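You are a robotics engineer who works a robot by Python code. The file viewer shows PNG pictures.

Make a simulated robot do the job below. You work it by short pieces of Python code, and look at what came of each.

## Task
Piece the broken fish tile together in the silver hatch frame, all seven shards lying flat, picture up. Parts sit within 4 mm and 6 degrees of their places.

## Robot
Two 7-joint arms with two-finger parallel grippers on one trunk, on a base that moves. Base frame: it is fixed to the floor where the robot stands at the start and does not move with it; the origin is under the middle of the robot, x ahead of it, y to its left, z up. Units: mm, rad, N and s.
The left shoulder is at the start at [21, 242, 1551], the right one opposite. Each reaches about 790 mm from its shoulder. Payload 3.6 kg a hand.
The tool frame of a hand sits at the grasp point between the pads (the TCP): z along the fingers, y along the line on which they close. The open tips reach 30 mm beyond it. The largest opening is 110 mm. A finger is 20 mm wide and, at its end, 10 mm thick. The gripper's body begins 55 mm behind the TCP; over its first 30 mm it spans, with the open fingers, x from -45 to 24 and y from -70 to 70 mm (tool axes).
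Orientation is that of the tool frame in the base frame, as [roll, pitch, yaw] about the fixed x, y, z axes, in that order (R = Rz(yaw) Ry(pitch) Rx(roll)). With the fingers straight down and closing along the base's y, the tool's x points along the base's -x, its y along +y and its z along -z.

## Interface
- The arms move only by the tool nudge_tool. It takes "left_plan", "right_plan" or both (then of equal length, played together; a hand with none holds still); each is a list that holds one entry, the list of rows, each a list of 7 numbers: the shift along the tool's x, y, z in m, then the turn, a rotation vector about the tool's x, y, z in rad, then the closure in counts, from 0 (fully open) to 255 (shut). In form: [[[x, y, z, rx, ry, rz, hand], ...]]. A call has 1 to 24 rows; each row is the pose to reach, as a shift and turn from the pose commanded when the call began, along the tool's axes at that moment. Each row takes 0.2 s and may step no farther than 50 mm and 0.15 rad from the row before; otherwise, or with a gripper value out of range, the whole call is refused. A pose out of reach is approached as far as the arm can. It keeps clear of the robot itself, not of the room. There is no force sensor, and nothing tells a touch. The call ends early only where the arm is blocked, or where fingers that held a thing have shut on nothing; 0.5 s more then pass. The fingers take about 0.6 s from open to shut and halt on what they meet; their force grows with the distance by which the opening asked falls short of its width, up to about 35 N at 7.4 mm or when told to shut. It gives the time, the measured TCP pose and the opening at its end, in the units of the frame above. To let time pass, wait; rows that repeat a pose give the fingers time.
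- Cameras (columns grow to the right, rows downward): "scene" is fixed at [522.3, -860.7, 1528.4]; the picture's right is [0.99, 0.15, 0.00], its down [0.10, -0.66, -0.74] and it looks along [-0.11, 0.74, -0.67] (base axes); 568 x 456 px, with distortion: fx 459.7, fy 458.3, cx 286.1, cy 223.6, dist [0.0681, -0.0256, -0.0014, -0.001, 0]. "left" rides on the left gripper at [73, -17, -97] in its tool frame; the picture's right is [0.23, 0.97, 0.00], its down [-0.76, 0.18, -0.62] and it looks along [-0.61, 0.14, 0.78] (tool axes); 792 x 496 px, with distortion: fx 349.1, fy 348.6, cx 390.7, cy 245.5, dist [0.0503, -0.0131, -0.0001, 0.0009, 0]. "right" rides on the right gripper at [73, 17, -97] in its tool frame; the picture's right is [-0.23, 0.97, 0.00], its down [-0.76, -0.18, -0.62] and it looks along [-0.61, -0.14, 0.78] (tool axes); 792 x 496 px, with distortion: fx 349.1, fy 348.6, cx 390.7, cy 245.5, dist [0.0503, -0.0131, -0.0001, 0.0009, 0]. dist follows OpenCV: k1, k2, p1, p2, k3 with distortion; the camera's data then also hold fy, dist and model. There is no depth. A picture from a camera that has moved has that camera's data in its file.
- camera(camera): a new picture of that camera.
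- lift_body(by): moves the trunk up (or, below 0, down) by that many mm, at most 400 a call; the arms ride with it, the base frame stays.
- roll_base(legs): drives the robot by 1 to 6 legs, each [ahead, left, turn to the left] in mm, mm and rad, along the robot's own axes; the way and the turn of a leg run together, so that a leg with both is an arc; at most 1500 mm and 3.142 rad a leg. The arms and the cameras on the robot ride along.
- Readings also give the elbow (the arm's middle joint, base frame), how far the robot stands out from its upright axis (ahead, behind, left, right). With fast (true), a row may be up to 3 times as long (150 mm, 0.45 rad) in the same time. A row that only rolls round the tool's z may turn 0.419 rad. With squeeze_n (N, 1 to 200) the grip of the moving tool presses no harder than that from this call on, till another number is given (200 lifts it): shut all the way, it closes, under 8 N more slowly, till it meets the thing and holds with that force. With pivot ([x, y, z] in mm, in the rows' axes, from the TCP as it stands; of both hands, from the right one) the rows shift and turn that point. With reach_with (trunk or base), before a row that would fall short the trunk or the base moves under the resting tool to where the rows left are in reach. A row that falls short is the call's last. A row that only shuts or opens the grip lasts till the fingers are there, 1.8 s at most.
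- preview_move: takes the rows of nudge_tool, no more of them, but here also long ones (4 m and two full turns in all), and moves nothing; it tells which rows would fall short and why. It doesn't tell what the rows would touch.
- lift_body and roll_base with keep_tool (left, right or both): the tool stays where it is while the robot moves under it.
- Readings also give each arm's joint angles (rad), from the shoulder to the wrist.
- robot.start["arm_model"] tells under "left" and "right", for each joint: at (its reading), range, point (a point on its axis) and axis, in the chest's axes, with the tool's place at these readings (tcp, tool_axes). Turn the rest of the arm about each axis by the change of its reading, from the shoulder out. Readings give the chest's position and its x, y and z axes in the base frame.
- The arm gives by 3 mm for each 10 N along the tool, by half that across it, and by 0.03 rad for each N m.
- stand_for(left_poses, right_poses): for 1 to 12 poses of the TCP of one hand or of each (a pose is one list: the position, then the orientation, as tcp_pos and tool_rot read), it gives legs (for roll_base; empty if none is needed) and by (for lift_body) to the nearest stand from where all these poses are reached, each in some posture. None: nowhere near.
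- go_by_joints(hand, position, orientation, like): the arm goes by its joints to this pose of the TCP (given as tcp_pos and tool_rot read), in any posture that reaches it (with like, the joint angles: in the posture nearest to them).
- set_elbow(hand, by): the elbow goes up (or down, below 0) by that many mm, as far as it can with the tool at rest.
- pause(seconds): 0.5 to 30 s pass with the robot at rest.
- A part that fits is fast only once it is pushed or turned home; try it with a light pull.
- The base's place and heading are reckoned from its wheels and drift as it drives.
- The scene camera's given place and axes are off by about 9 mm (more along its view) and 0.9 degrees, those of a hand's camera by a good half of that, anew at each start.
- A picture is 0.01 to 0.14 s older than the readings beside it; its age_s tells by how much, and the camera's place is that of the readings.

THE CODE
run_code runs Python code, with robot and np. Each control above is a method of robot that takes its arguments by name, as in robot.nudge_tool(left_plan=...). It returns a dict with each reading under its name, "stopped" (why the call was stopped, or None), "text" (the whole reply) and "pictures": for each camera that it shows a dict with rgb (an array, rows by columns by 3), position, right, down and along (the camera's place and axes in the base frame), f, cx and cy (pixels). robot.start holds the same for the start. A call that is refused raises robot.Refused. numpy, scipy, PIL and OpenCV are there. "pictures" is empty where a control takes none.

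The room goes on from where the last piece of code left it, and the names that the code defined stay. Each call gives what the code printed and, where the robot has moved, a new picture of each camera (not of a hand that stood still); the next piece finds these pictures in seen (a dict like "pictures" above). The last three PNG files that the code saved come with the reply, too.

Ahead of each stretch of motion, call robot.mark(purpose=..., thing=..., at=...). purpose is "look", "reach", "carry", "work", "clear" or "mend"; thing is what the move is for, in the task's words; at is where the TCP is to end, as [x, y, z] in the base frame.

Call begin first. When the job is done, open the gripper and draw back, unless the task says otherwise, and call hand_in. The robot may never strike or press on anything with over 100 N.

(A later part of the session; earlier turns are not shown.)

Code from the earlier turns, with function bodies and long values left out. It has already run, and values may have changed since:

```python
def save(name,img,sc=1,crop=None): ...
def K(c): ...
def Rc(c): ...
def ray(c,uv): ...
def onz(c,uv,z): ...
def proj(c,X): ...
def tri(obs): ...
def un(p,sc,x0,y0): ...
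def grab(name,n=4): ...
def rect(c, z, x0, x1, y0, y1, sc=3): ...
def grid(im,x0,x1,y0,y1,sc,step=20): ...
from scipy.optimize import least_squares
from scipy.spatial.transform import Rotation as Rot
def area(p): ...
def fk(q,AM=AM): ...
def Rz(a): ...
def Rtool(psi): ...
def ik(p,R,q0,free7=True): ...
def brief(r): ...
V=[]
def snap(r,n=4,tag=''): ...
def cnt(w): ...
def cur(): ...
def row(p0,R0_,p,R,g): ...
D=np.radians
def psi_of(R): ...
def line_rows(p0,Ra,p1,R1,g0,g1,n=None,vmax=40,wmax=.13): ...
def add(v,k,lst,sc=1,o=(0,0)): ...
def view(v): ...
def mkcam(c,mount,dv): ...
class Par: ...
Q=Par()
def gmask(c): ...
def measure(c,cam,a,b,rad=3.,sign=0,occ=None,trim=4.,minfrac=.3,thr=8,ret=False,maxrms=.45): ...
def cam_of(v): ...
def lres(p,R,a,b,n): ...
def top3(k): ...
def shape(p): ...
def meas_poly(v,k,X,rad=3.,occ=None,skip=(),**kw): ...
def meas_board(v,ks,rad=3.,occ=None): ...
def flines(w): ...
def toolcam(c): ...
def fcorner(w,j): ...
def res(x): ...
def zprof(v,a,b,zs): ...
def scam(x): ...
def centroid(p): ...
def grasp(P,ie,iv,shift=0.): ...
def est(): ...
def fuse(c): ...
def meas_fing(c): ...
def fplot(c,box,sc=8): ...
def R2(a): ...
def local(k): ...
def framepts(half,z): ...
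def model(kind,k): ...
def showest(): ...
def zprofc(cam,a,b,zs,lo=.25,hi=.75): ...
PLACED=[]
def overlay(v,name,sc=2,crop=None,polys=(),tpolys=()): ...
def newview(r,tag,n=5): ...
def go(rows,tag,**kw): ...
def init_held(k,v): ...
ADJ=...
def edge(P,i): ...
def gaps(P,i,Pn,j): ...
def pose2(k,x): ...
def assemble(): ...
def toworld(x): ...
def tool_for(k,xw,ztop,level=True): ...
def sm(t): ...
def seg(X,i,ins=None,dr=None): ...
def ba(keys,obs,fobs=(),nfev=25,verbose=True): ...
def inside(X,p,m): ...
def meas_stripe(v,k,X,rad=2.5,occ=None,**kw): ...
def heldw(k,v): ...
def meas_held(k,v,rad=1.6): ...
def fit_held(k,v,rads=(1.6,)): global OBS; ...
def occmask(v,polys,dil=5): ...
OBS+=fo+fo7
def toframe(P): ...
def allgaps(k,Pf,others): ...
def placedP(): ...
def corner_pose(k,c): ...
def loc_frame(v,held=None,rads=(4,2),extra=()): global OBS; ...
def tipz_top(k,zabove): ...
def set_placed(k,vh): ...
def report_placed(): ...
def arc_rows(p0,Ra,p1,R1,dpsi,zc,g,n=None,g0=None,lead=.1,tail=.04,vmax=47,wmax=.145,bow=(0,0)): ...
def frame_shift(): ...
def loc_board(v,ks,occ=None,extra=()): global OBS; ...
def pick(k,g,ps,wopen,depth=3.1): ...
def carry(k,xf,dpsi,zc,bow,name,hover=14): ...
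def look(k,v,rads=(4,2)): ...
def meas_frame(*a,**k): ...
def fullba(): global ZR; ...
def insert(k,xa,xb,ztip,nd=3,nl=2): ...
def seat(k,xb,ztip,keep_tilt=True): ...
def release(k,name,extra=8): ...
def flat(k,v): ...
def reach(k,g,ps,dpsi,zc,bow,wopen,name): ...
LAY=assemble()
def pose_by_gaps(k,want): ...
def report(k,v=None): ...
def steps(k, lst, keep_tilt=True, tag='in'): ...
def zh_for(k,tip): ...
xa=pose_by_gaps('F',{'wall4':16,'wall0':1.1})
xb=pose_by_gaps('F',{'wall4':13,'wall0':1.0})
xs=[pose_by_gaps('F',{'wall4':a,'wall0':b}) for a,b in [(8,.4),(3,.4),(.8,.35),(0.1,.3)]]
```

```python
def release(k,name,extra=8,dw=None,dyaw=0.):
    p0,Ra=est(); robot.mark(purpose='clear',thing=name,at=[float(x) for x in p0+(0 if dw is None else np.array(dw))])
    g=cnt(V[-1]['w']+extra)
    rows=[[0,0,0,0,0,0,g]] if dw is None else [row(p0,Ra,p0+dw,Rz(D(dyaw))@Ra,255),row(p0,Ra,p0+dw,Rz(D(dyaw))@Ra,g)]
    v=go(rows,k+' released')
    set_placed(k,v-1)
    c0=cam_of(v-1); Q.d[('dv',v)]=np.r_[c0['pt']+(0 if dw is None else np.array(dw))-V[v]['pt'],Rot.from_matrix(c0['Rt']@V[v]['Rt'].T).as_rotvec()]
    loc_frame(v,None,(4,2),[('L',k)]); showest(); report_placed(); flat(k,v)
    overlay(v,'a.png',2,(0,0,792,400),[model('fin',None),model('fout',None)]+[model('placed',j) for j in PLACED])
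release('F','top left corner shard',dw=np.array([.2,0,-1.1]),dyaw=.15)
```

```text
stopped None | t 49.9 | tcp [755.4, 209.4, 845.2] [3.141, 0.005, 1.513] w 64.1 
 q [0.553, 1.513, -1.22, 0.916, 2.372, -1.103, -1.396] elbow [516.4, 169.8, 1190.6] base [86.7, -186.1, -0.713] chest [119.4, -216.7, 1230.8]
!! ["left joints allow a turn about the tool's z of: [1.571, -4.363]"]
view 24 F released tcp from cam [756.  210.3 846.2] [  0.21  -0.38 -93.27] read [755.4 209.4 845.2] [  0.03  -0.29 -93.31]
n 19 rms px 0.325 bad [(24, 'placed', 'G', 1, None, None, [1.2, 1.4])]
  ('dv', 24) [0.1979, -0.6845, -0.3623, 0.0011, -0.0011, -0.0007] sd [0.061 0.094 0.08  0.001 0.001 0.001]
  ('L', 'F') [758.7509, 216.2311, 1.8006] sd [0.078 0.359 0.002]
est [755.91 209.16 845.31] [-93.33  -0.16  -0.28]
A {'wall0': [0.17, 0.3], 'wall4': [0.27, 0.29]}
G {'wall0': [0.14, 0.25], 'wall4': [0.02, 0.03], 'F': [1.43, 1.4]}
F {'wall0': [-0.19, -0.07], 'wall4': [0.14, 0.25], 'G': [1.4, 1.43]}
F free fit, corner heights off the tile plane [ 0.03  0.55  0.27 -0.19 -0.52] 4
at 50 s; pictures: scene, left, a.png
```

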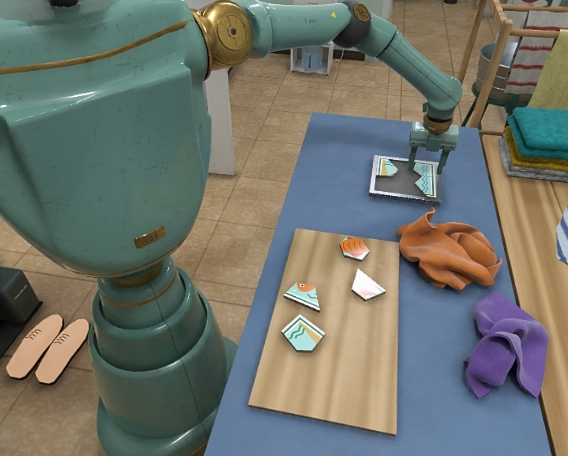

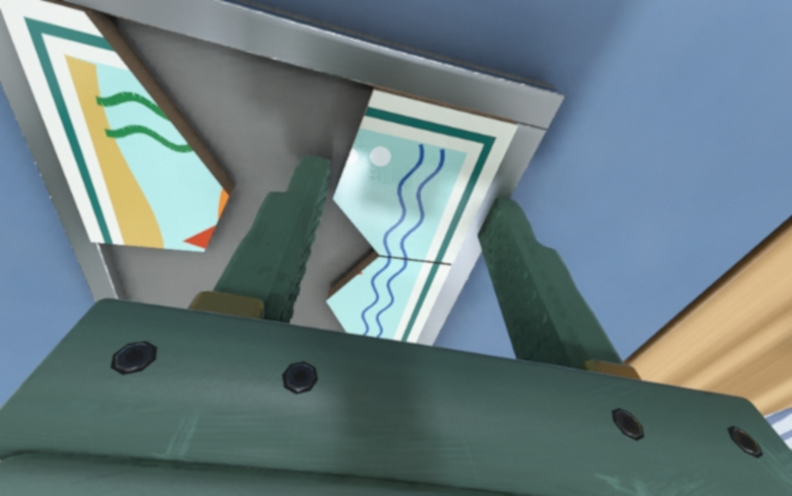

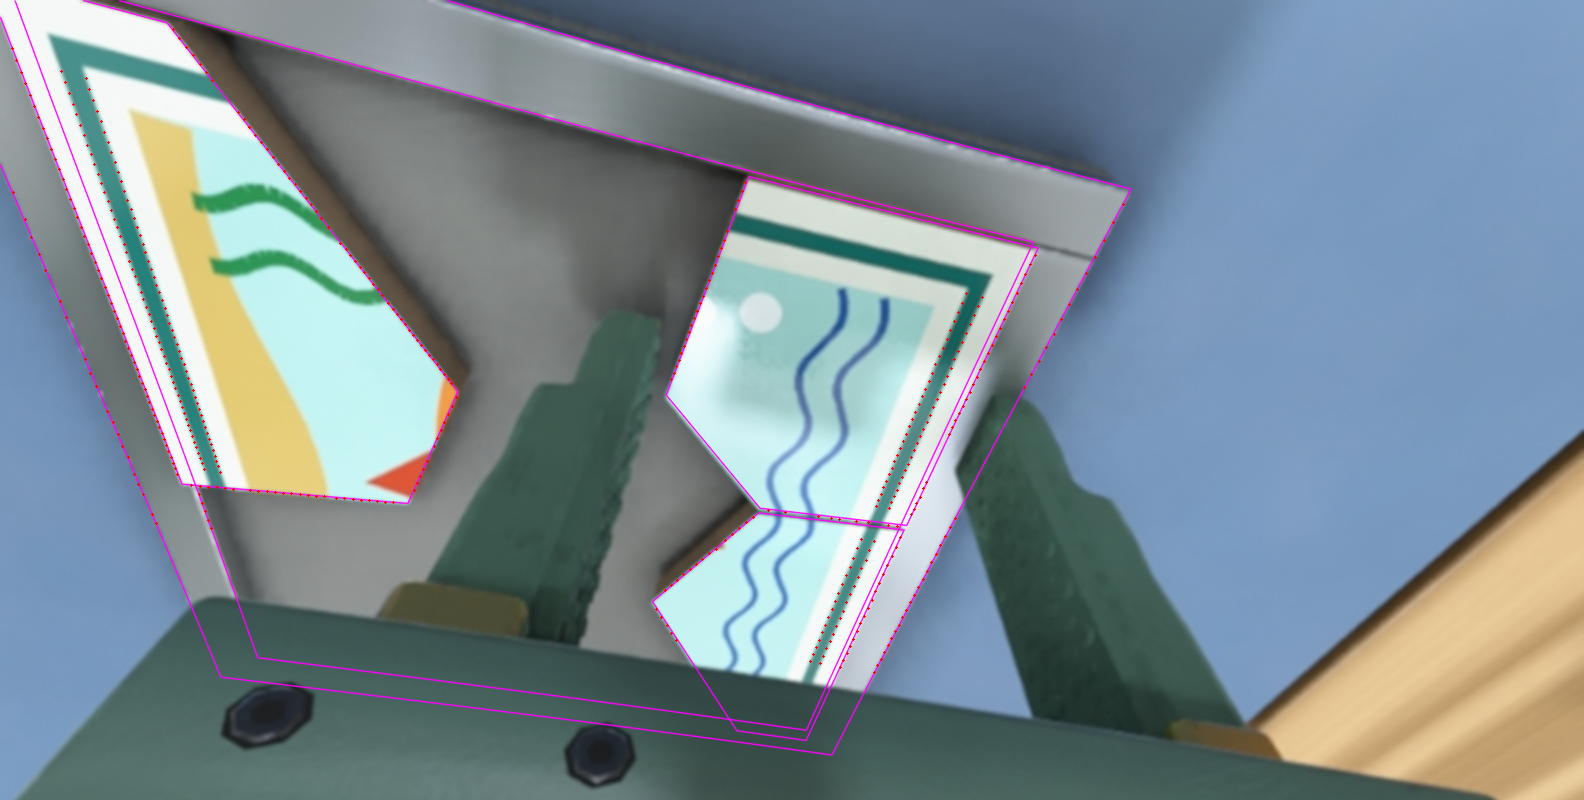

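```python
def loc_frame(v,held=None,rads=(4,2),extra=()):
    global OBS
    rads=tuple(rads[:-1])+(3,rads[-1]); here={k[0] for k in PLACED}
    for it,rad in enumerate(rads):
        hp=[heldw(held,v)] if held else []
        ob=meas_frame(v,rad,occmask(v,hp+[model('placed',k) for k in PLACED],3))
        oc=occmask(v,hp,4) if held else None
        for k in PLACED:
            sk=[i for a,i,b,j in ADJ if a==k[0] and b in here]+[j for a,i,b,j in ADJ if b==k[0] and a in here]
            X=model('placed',k); o2=meas_poly(v,k[0],X,min(rad,3),oc,skip=sk,kind='placed')+meas_stripe(v,k[0],X,rad,oc,kind='placed')
            for o in o2: o['k']=k
            ob+=o2
        ba([('dv',v),*extra],ob,verbose=it==len(rads)-1)
    OBS=[o for o in OBS if not(o['v']==v and o['kind'] in('fin','fout','placed'))]+ob
loc_frame(24,None,(4,2),[('L','F')]); fullba(); report_placed(); flat('F',24)
print(grasp(Q.d[('P','C')],4,2,0),grasp(Q.d[('P','C')],0,3,0))
for k in 'BE': pose_by_gaps(k,{'wall0':.2,'A':.9,'F':.9,'G':.9})
pose_by_gaps('C',{'wall0':.1,'wall4':.2});
```

```text
n 26 rms px 0.098 bad []
  ('dv', 24) [0.2271, -0.5073, -0.5055, 0.0004, 0.0001, 0.0004] sd [0.052 0.064 0.055 0.001 0.001 0.001]
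  ('L', 'F') [758.639, 215.943, 1.802] sd [0.05  0.067 0.001]
F [705.065 173.677  -0.057 813.942] [152.95 175.64] ZP [817.39] ZT [816.2] ZR 815.11
A {'wall0': [0.16, 0.26], 'wall4': [0.24, 0.26]}
G {'wall0': [0.13, 0.25], 'wall4': [0.04, 0.06], 'F': [1.15, 1.04]}
F {'wall0': [0.06, 0.24], 'wall4': [0.18, 0.39], 'G': [1.04, 1.15]}
F free fit, corner heights off the tile plane [ 0.02  0.13  0.11  0.04 -0.03] 8
(array([ 510.906, -370.393]), np.float64(2.548180243914232), np.float64(62.4853054704139), np.float64(15.133416068819718)) (array([ 491.643, -373.845]), np.float64(-2.1640216505352123), np.float64(68.34358544398046), np.float64(-16.250667996679578))
B {'wall0': [0.02, 0.1], 'A': [0.8, 0.62], 'F': [0.73, 0.75]}
E {'wall0': [0.16, 0.24], 'G': [0.95, 0.85]}
C {'wall0': [0.1, 0.1], 'wall4': [0.2, 0.2], 'A': [1.2, 1.13]}
at 50 s; pictures: none, as the robot has not moved
```

```python
g,ps,h,co=grasp(Q.d[('P','C')],4,2,3); ps-=2*np.pi; print(g,np.degrees(ps),h)
reach('C',g,ps,-121,935,(-30,0),76,'bottom right corner shard')
```

```text
[ 508.419 -368.715] -214.00002658509783 62.4853054704139
22 every row is in reach
stopped None | t 54.6 | tcp [507.8, -369.1, 865.7] [3.137, 0.006, -0.594] w 76.2 
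 q [0.888, 0.518, -1.096, 1.765, 1.637, -2.098, -1.271] elbow [536.6, -82.2, 1037.3] base [86.7, -186.2, -0.713] chest [119.5, -216.3, 1232.0]
!! ["left joints allow a turn about the tool's z of: [1.745, -4.189]"]
view 25 pre C tcp from cam [ 508.5 -370.   864.6] [  0.16  -0.31 145.98] read [ 507.8 -369.1  865.7] [  0.26  -0.34 145.97]
n 71 rms px 0.097 bad []
  ('dv', 25) [0.0581, -0.8397, 0.509, 0.0039, -0.0012, 0.0002] sd [0.08  0.061 0.122 0.001 0.001 0.001]
est [ 508.21 -370.37  865.68] [145.98   0.32   0.23]
[51.8 49.4 26.8 45.2 63. ] [ 90.  102.6 126.3 124.4  96.8]
at 55 s; pictures: scene, left, a.png
```

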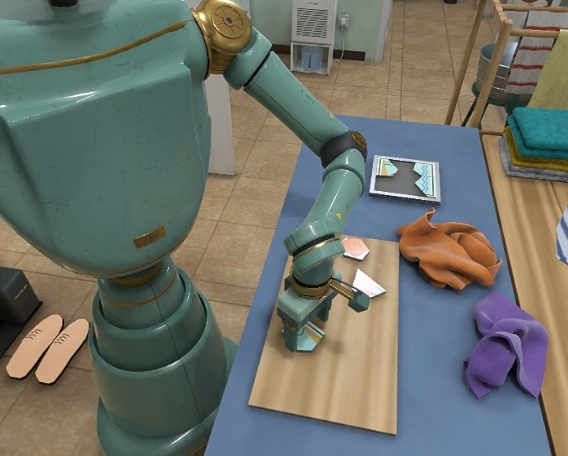

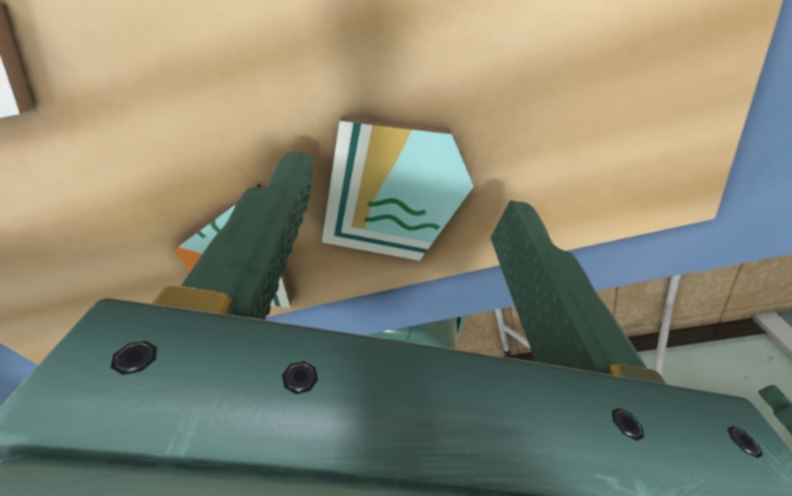

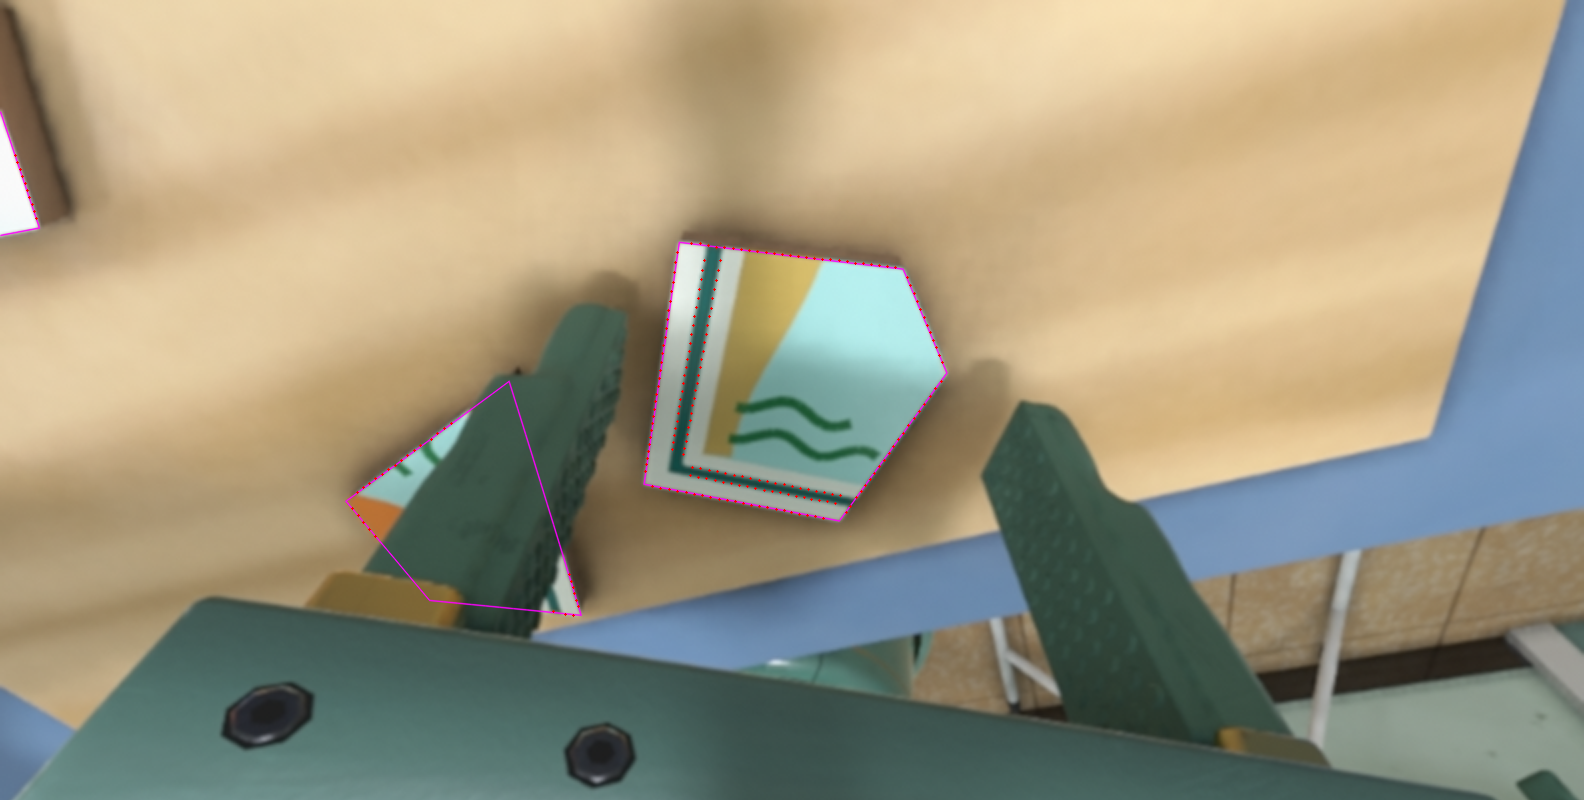

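```python
fullba()
g,ps,h,co=grasp(Q.d[('P','C')],4,2,3); ps-=2*np.pi
pick('C',g,ps,72,depth=2.9)
```

```text
F [705.054 173.709  -0.057 814.   ] [152.94 175.63] ZP [817.45] ZT [816.22] ZR 815.13
stopped None | t 55.6 | tcp [507.9, -368.4, 843.1] [3.139, -0.002, -0.594] w 73.0 
 q [0.827, 0.501, -1.075, 1.733, 1.545, -2.054, -1.33] elbow [524.5, -79.4, 1026.7] base [86.7, -186.2, -0.713] chest [119.4, -216.6, 1232.1]
!! ["left joints allow a turn about the tool's z of: [1.571, -4.363]"]
view 26 at C tcp from cam [ 508.5 -368.7  843.6] [  0.06   0.06 146.08] read [ 507.9 -368.4  843.1] [  0.15   0.11 145.97]
n 77 rms px 0.081 bad []
  ('dv', 26) [-0.6758, -0.2723, 0.1899, -0.0001, 0.0, -0.0004] sd [0.058 0.039 0.094 0.001 0.001 0.001]
est [ 507.5  -368.83  843.56] [146.    -0.01  -0.14]
err [ 0.89  0.19 -0.24]
stopped None | t 56.9 | tcp [507.3, -367.2, 842.6] [3.141, -0.002, -0.592] w 61.6 
 q [0.826, 0.506, -1.075, 1.733, 1.545, -2.051, -1.333] elbow [526.6, -76.9, 1023.1] base [86.7, -186.2, -0.713] chest [119.4, -216.7, 1232.1]
!! ["left joints allow a turn about the tool's z of: [1.571, -4.363]"]
view 27 grip C tcp from cam [ 507.9 -367.6  842.8] [  0.12   0.11 146.09] read [ 507.3 -367.2  842.6] [  0.03   0.11 146.08]
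n 3 rms px 0.069 bad []
  ('dv', 27) [0.4093, 0.0749, -0.0826, -0.0001, -0.0001, -0.0004] sd [0.21  0.306 0.385 0.001 0.001 0.001]
est [ 507.99 -367.35  842.62] [146.06  -0.05  -0.13]
offs [(0, None, 0.7), (1, None, 1.0), (2, None, 0.7), (3, None, -0.2), (4, None, -0.4), (0, 0, 0.2), (0, 1, 0.8), (4, 0, -0.6), (4, 1, -0.2)]
n 9 rms px 0.074 bad []
  ('H', 'C') [-10.5341, -2.0133, 26.6254, -0.0015, -0.0017, 3.7413] sd [0.077 0.027 0.127 0.002 0.002 0.001]
depth 3.37 tilt [-0.08 -0.1 ] yaw 214.36
[[-44.7, -30.9, 26.5], [-44.4, 20.8, 26.6], [3.9, 31.3, 26.7], [24.0, 13.5, 26.7], [18.3, -31.3, 26.6]]
at 57 s; pictures: scene, left, a.png
```

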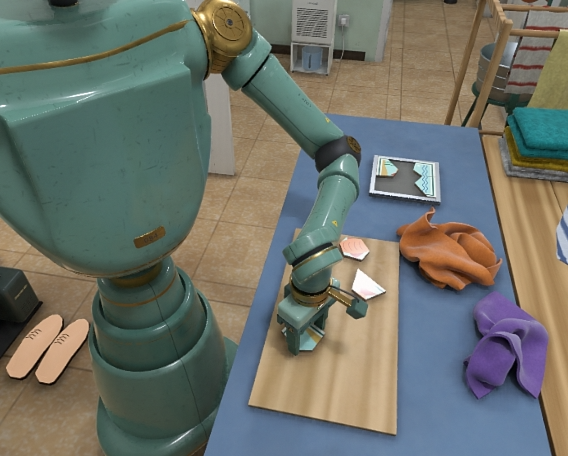

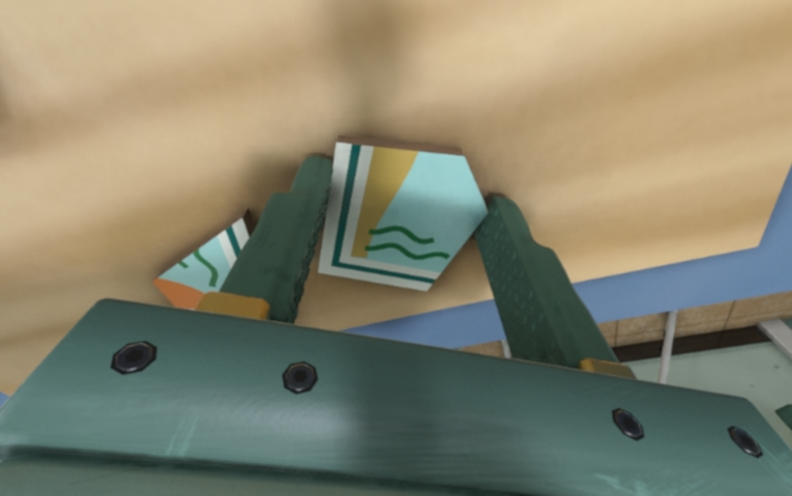

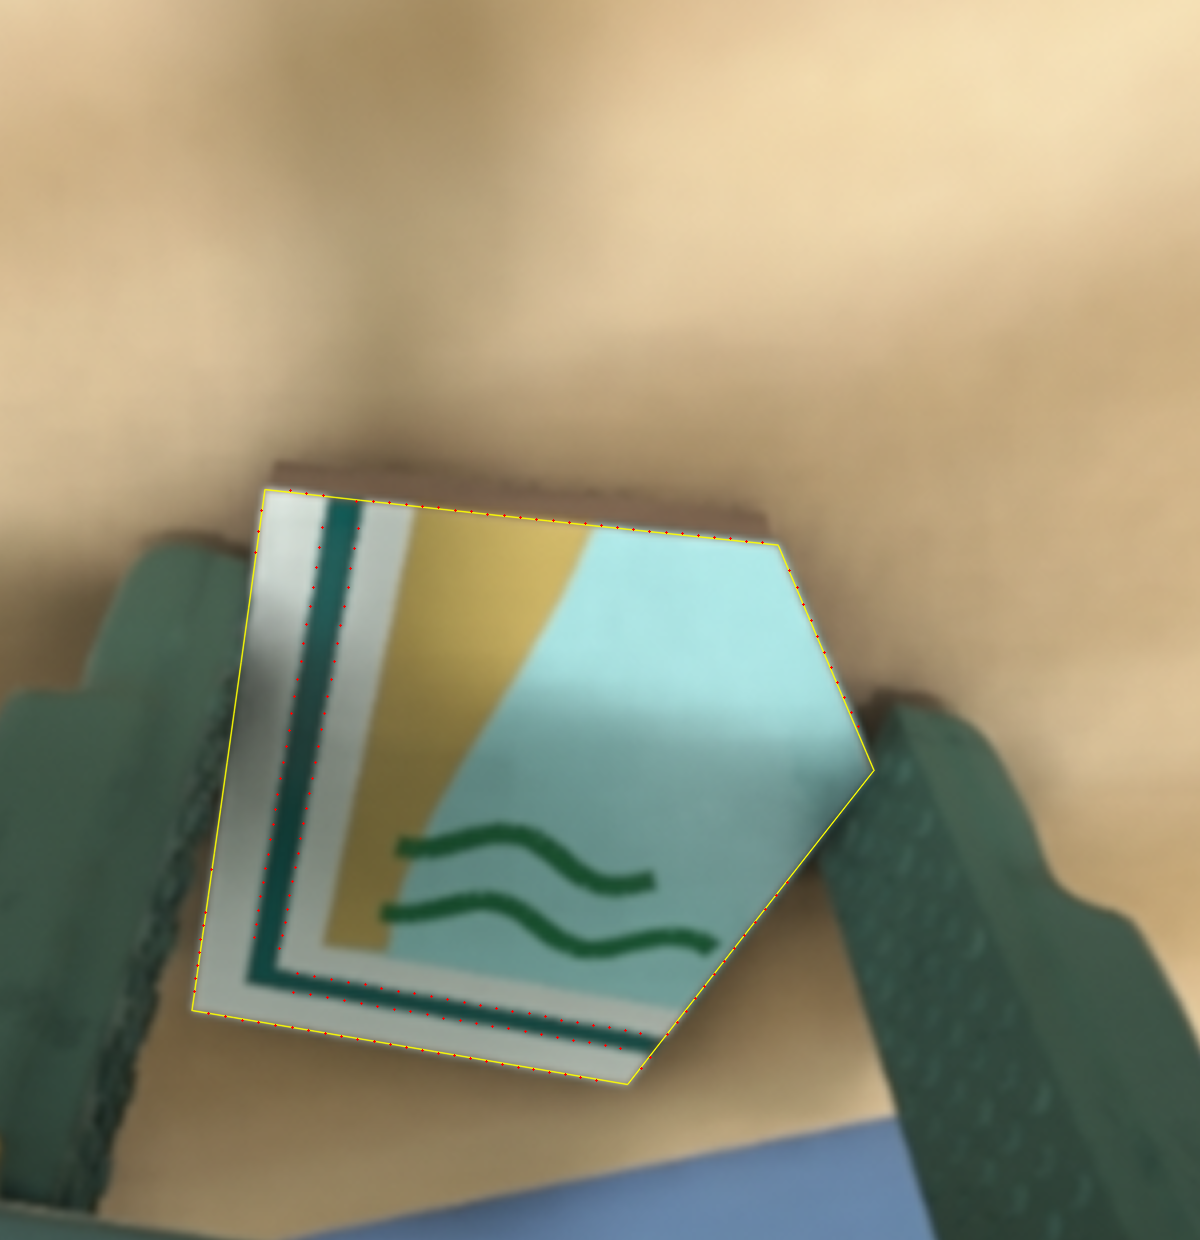

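```python
xa=pose_by_gaps('C',{'wall4':14,'wall0':1.4})
carry('C',xa,121,925,(-25,0),'bottom right corner shard',hover=13)
```

```text
C {'wall0': [1.4, 1.4], 'wall4': [14.0, 14.0], 'A': [1.5, 1.46]}
22 every row is in reach [672.052 144.948 857.097] -93.62324262353641
stopped None | t 61.6 | tcp [673.8, 144.9, 856.9] [3.14, -0.008, 1.5] w 61.5 
 q [0.487, 1.78, -1.297, 1.59, 2.051, -0.789, -1.007] elbow [490.5, 198.3, 1269.1] base [86.6, -186.2, -0.713] chest [119.5, -216.4, 1231.5]
!! ["left joints allow a turn about the tool's z of: [1.92, -4.712]"]
view 28 C over frame tcp from cam [672.7 144.9 858.2] [ -0.01   0.4  -93.98] read [673.8 144.9 856.9] [  0.09   0.46 -94.06]
offs [(0, None, 0.3), (1, None, 0.2), (2, None, 0.2), (3, None, -0.1), (4, None, 0.1), (0, 0, -0.2), (0, 1, 0.3), (4, 0, -0.2), (4, 1, 0.1)]
n 9 rms px 0.078 bad []
  ('H', 'C') [-10.5973, -1.9913, 26.5806, -0.0016, 0.0001, 3.742] sd [0.074 0.03  0.124 0.002 0.002 0.001]
depth 3.42 tilt [-0.09  0.  ] yaw 214.4
n 20 rms px 0.21 bad []
  ('dv', 28) [-0.3007, -0.5207, 0.4159, -0.0007, -0.0002, -0.0001] sd [0.042 0.051 0.071 0.001 0.001 0.001]
est [672.96 144.37 857.96] [-94.03  -0.08   0.39]
gaps {'wall0': [1.14, 0.82], 'wall4': [15.06, 14.65], 'A': [2.18, 1.84]}
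above floor [13.64 13.61 13.93 14.08 14.08] tips above rim 12.72 12.79
at 62 s; pictures: scene, left, a.png
```

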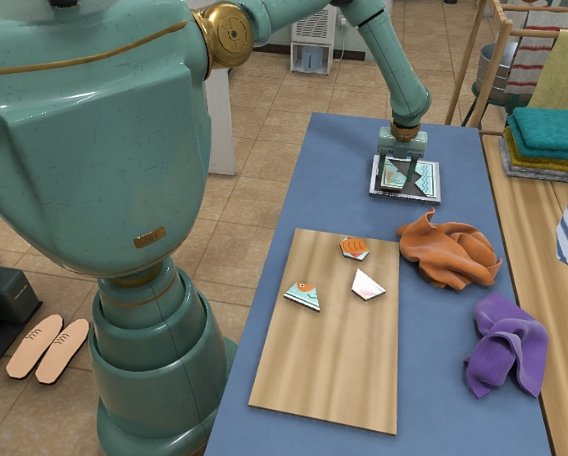

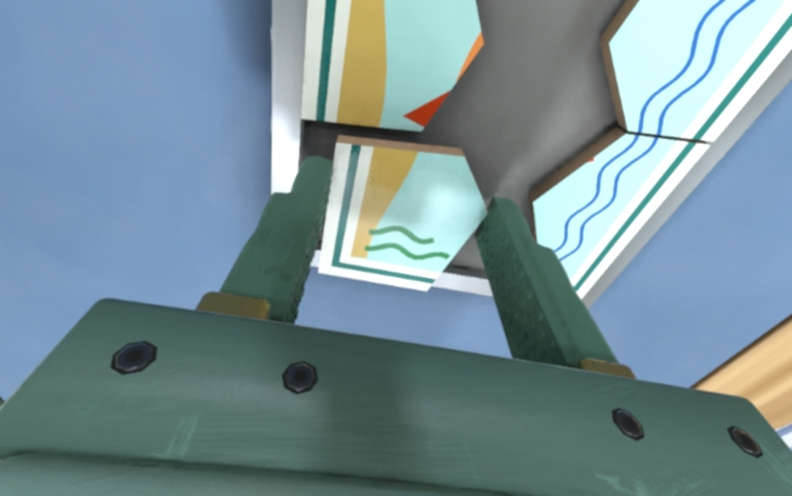

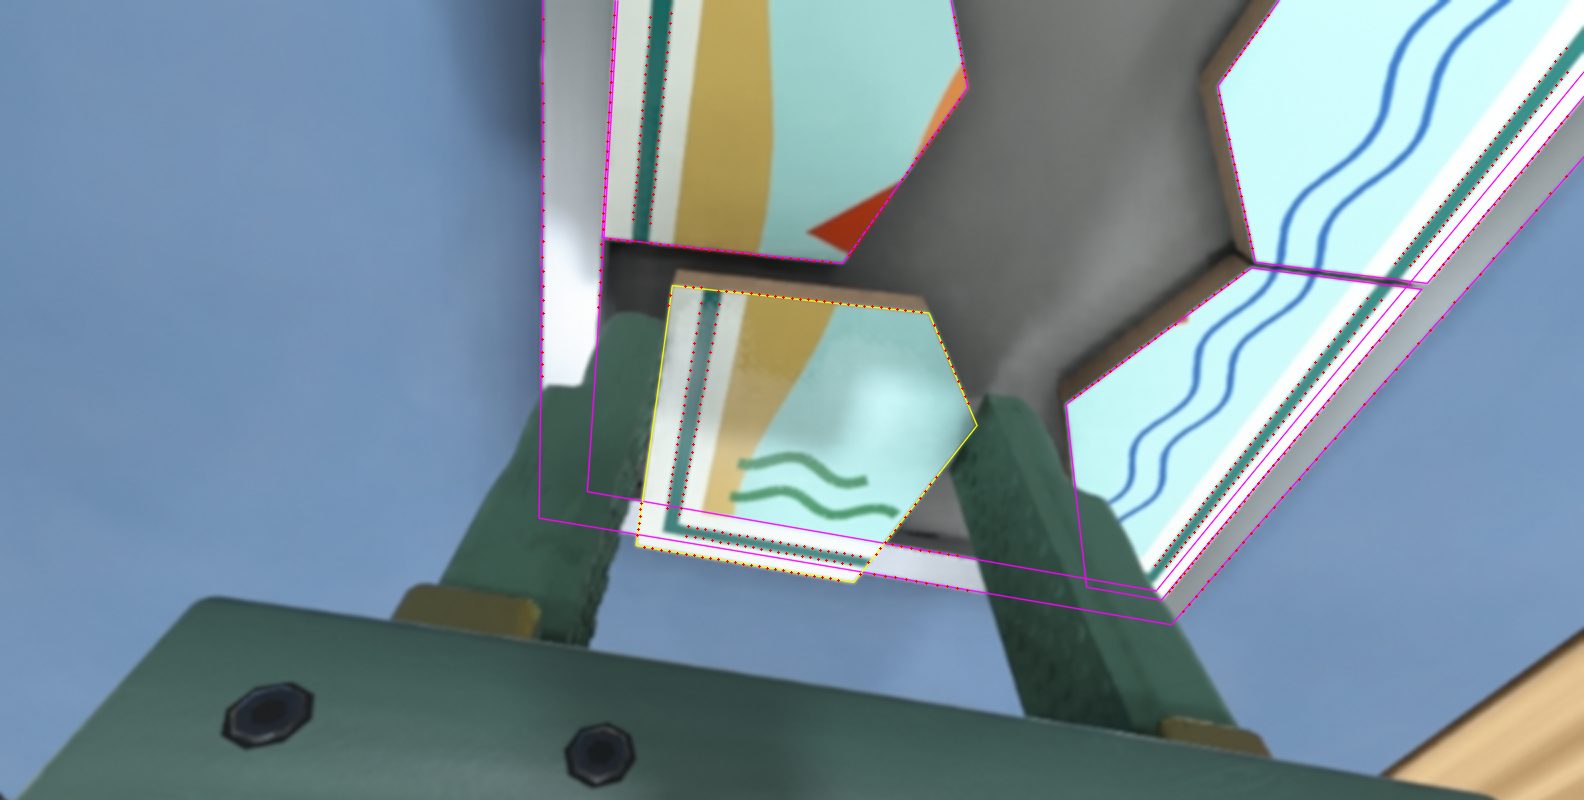

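```python
fullba(); report('C')
xa=pose_by_gaps('C',{'wall4':14.5,'wall0':1.2}); xb=pose_by_gaps('C',{'wall4':13,'wall0':1.1})
steps('C',[(xa,9),(xa,4.5),(xb,zh_for('C',1.1))])
```

```text
F [705.087 173.734  -0.057 813.93 ] [152.97 175.64] ZP [817.39] ZT [816.2] ZR 815.1
gaps {'wall0': [1.26, 0.89], 'wall4': [15.08, 14.66], 'A': [2.13, 1.78]}
above floor [13.7  13.64 13.94 14.09 14.1 ] tips above rim 12.75 12.8
C {'wall0': [1.21, 1.19], 'wall4': [14.5, 14.5], 'A': [1.8, 1.76]}
C {'wall0': [1.11, 1.09], 'wall4': [13.0, 13.0], 'A': [1.72, 1.68]}
aim [671.05 144.59 846.28] [ -1.95   0.17 -11.67] 0.39
stopped None | t 62.5 | tcp [670.5, 145.4, 847.4] [3.138, 0.002, 1.51] w 61.5 
 q [0.483, 1.756, -1.314, 1.569, 2.056, -0.759, -1.025] elbow [491.4, 195.0, 1261.4] base [86.7, -186.2, -0.713] chest [119.6, -216.3, 1231.5]
!! ["left joints allow a turn about the tool's z of: [1.92, -4.712]"]
view 29 C in tcp from cam [671.8 145.4 846.8] [  0.18  -0.04 -93.43] read [670.5 145.4 847.4] [  0.21  -0.11 -93.48]
offs [(0, None, 0.1), (1, None, 0.2), (2, None, 0.3), (3, None, 0.2), (4, None, 0.5), (0, 0, -0.2), (0, 1, 0.3), (4, 0, -0.2), (4, 1, 0.1)]
n 9 rms px 0.094 bad []
  ('H', 'C') [-10.5365, -1.9878, 26.5453, -0.0011, 0.0003, 3.7405] sd [0.075 0.031 0.127 0.002 0.002 0.001]
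depth 3.45 tilt [-0.06  0.02] yaw 214.31
n 20 rms px 0.281 bad [(29, 'fin', None, 3, None, None, [1.0, 0.9]), (29, 'fout', None, 3, None, None, [-0.4, -0.8])]
  ('dv', 29) [0.7002, -0.1762, -0.4315, 0.0008, 0.0005, -0.0019] sd [0.035 0.046 0.065 0.001 0.001 0.001]
est [671.85 145.24 846.67] [-93.56  -0.16  -0.04]
gaps {'wall0': [1.62, 1.61], 'wall4': [13.81, 13.82], 'A': [1.3, 1.26]}
above floor [2.7  2.78 2.79 2.76 2.69] tips above rim 1.46 1.65
at 63 s; pictures: scene, left, a.png
```

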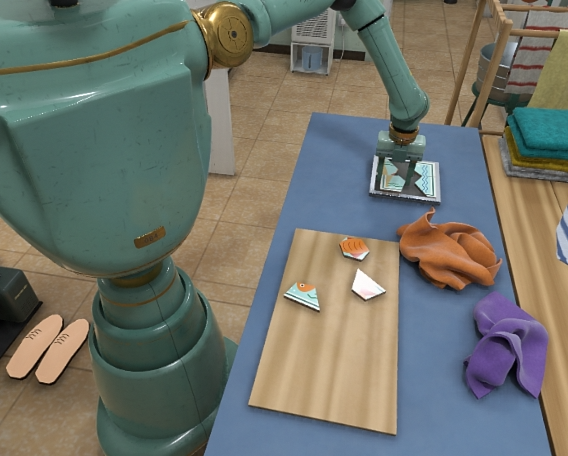

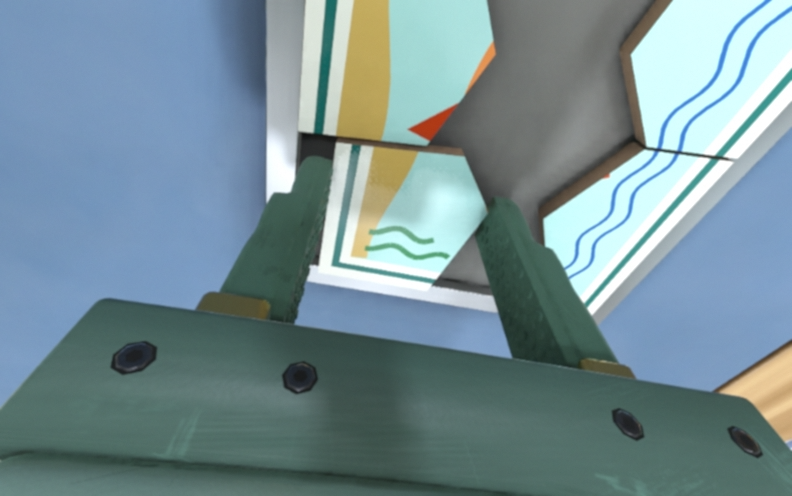

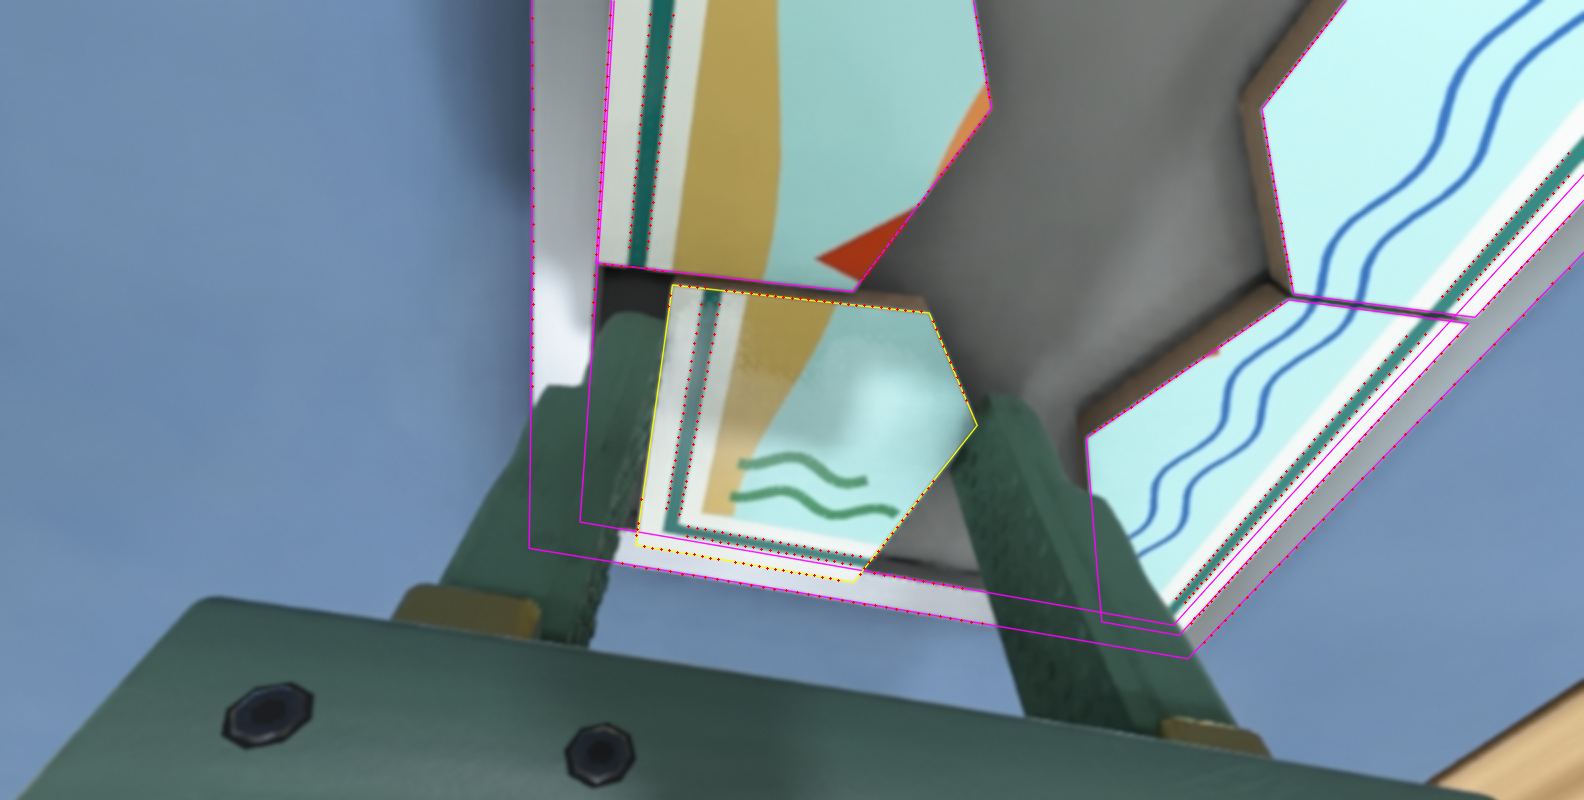

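```python
xs=[pose_by_gaps('C',{'wall4':a,'wall0':b}) for a,b in [(9,.7),(3.5,.3),(1,.15),(0.1,.1)]]
steps('C',list(zip(xs,[2.8,2.7,2.4,2.2])))
```

```text
C {'wall0': [0.71, 0.69], 'wall4': [9.0, 9.0], 'A': [1.64, 1.6]}
C {'wall0': [0.31, 0.29], 'wall4': [3.5, 3.5], 'A': [1.38, 1.34]}
C {'wall0': [0.16, 0.14], 'wall4': [1.0, 1.0], 'A': [1.23, 1.19]}
C {'wall0': [0.11, 0.09], 'wall4': [0.1, 0.1], 'A': [1.17, 1.13]}
aim [658.07 144.51 846.13] [-13.78  -0.73  -0.54] -0.01
stopped None | t 64.1 | tcp [657.0, 144.7, 844.9] [3.14, 0.0, 1.508] w 61.5 
 q [0.466, 1.778, -1.33, 1.625, 2.012, -0.712, -0.993] elbow [490.2, 192.3, 1265.8] base [86.6, -186.2, -0.713] chest [121.1, -215.6, 1230.9]
!! ["left joints allow a turn about the tool's z of: [2.094, -4.712]"]
view 30 C in tcp from cam [659.  144.6 844.7] [  0.11   0.11 -93.58] read [657.  144.7 844.9] [  0.09   0.   -93.6 ]
offs [(0, None, 0.2), (1, None, 0.2), (2, None, 0.3), (3, None, 0.3), (4, None, -0.4), (0, 0, -0.2), (0, 1, 0.3), (4, 0, -0.2), (4, 1, 0.1)]
n 9 rms px 0.146 bad []
  ('H', 'C') [-10.5974, -1.934, 26.6903, -0.0005, -0.0019, 3.7423] sd [0.076 0.034 0.13  0.002 0.002 0.002]
depth 3.31 tilt [-0.03 -0.11] yaw 214.42
n 21 rms px 0.142 bad []
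  ('dv', 30) [0.3925, -0.1718, 0.3315, -0.0001, -0.0, -0.0003] sd [0.032 0.058 0.074 0.001 0.001 0.   ]
est [658.39 144.46 845.13] [-93.61  -0.1    0.04]
gaps {'wall0': [0.02, 0.07], 'wall4': [0.4, 0.48], 'A': [1.24, 1.25]}
above floor [1.03 1.1  1.06 1.02 0.97] tips above rim -0.05 0.07
at 64 s; pictures: scene, left, a.png
```

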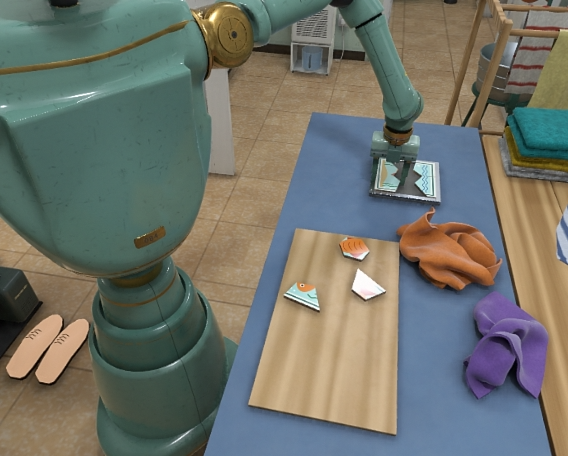

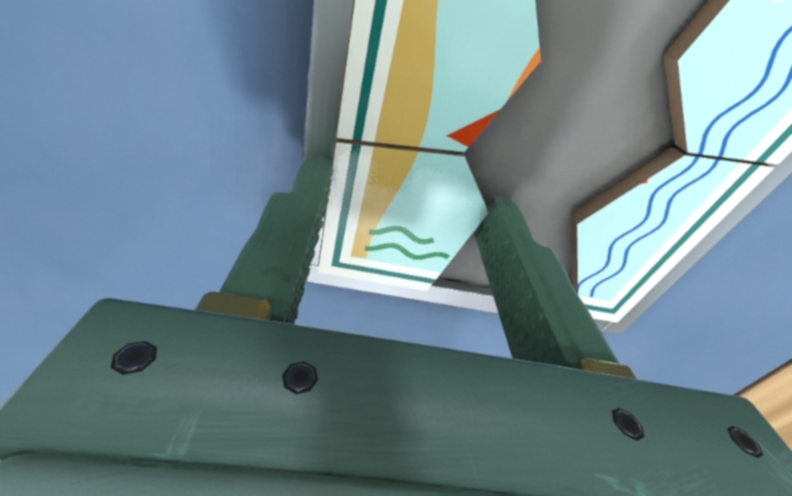

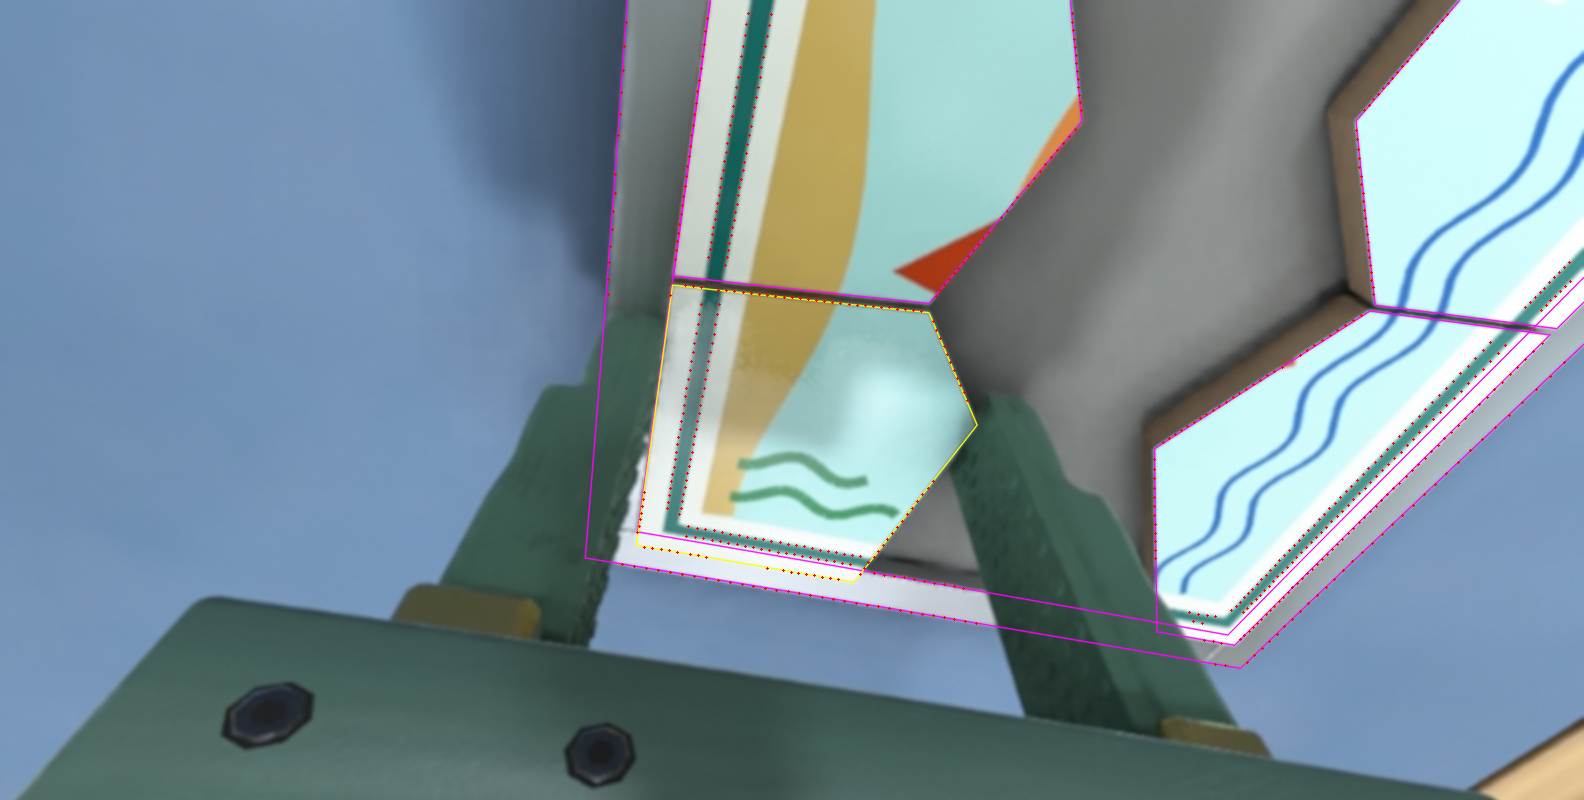

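```python
release('C','bottom right corner shard',dw=np.array([-.35,0,0.1]))
fullba(); report_placed(); LAY=assemble()
pose_by_gaps('B',{'wall0':.2,'A':.8,'F':.8}); pose_by_gaps('E',{'wall0':.2,'C':.8,'G':.8})
for k in 'BE':
    print(k,[grasp(Q.d[('P',k)],0,j,0) for j in (2,3)],shape(Q.d[('P',k)]))
```

```text
stopped None | t 65.3 | tcp [658.3, 144.1, 845.0] [3.141, -0.004, 1.512] w 69.4 
 q [0.464, 1.778, -1.326, 1.628, 2.007, -0.714, -0.981] elbow [494.9, 196.7, 1266.2] base [86.7, -186.2, -0.713] chest [121.1, -215.9, 1231.0]
!! ["left joints allow a turn about the tool's z of: [2.094, -4.712]"]
view 31 C released tcp from cam [658.3 142.9 845.2] [  0.06   0.15 -93.33] read [658.3 144.1 845. ] [  0.03   0.23 -93.37]
n 25 rms px 0.126 bad []
  ('dv', 31) [-0.28, -0.3443, 0.103, -0.0002, -0.0, -0.0003] sd [0.036 0.061 0.06  0.001 0.001 0.001]
  ('L', 'C') [656.0168, 134.0936, 2.1077] sd [0.044 0.077 0.002]
est [658.   143.15 845.21] [-93.36  -0.06   0.18]
A {'wall0': [0.2, 0.29], 'wall4': [0.25, 0.26], 'C': [1.17, 1.2]}
G {'wall0': [0.15, 0.26], 'wall4': [0.08, 0.1], 'F': [1.2, 1.07]}
F {'wall0': [0.05, 0.24], 'wall4': [0.17, 0.38], 'G': [1.07, 1.2]}
C {'wall0': [0.12, 0.13], 'wall4': [0.59, 0.62], 'A': [1.2, 1.17]}
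C free fit, corner heights off the tile plane [-0.04  0.03 -0.23 -0.37 -0.4 ] 7
F [705.052 173.788  -0.057 813.931] [153.   175.63] ZP [817.34] ZT [816.18] ZR 815.11
A {'wall0': [0.2, 0.26], 'wall4': [0.26, 0.26], 'C': [1.16, 1.2]}
G {'wall0': [0.17, 0.28], 'wall4': [0.09, 0.12], 'F': [1.19, 1.07]}
F {'wall0': [0.08, 0.26], 'wall4': [0.17, 0.36], 'G': [1.08, 1.2]}
C {'wall0': [0.13, 0.13], 'wall4': [0.59, 0.62], 'A': [1.2, 1.16]}
gap 0.61 tile 152.15 rms 0.05 max 0.17
B {'wall0': [0.15, 0.18], 'A': [0.8, 0.71], 'F': [0.73, 0.79]}
E {'wall0': [0.08, 0.06], 'G': [0.69, 0.54], 'C': [0.58, 0.7]}
B [(array([ 501.205, -267.298]), np.float64(-0.3350032155793447), np.float64(50.91512485917601), np.float64(-10.167893583812464)), (array([ 464.15 , -258.842]), np.float64(-0.3350032155793447), np.float64(42.52231879818616), np.float64(27.6075654340071))] (array([79.7, 61.5, 38.7, 43.2]), array([ 80.2,  55.8, 111.7, 112.4]))
E [(array([ 600.931, -219.523]), np.float64(2.414329173403904), np.float64(50.07024240814388), np.float64(-12.227307211450402)), (array([ 628.65 , -242.947]), np.float64(2.414329173403904), np.float64(48.20846230131867), np.float64(24.05070031172168))] (array([77.7, 58.8, 36.3, 49.4]), array([ 77.6,  58.4, 118.7, 105.3]))
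at 65 s; pictures: scene, left, a.png
```

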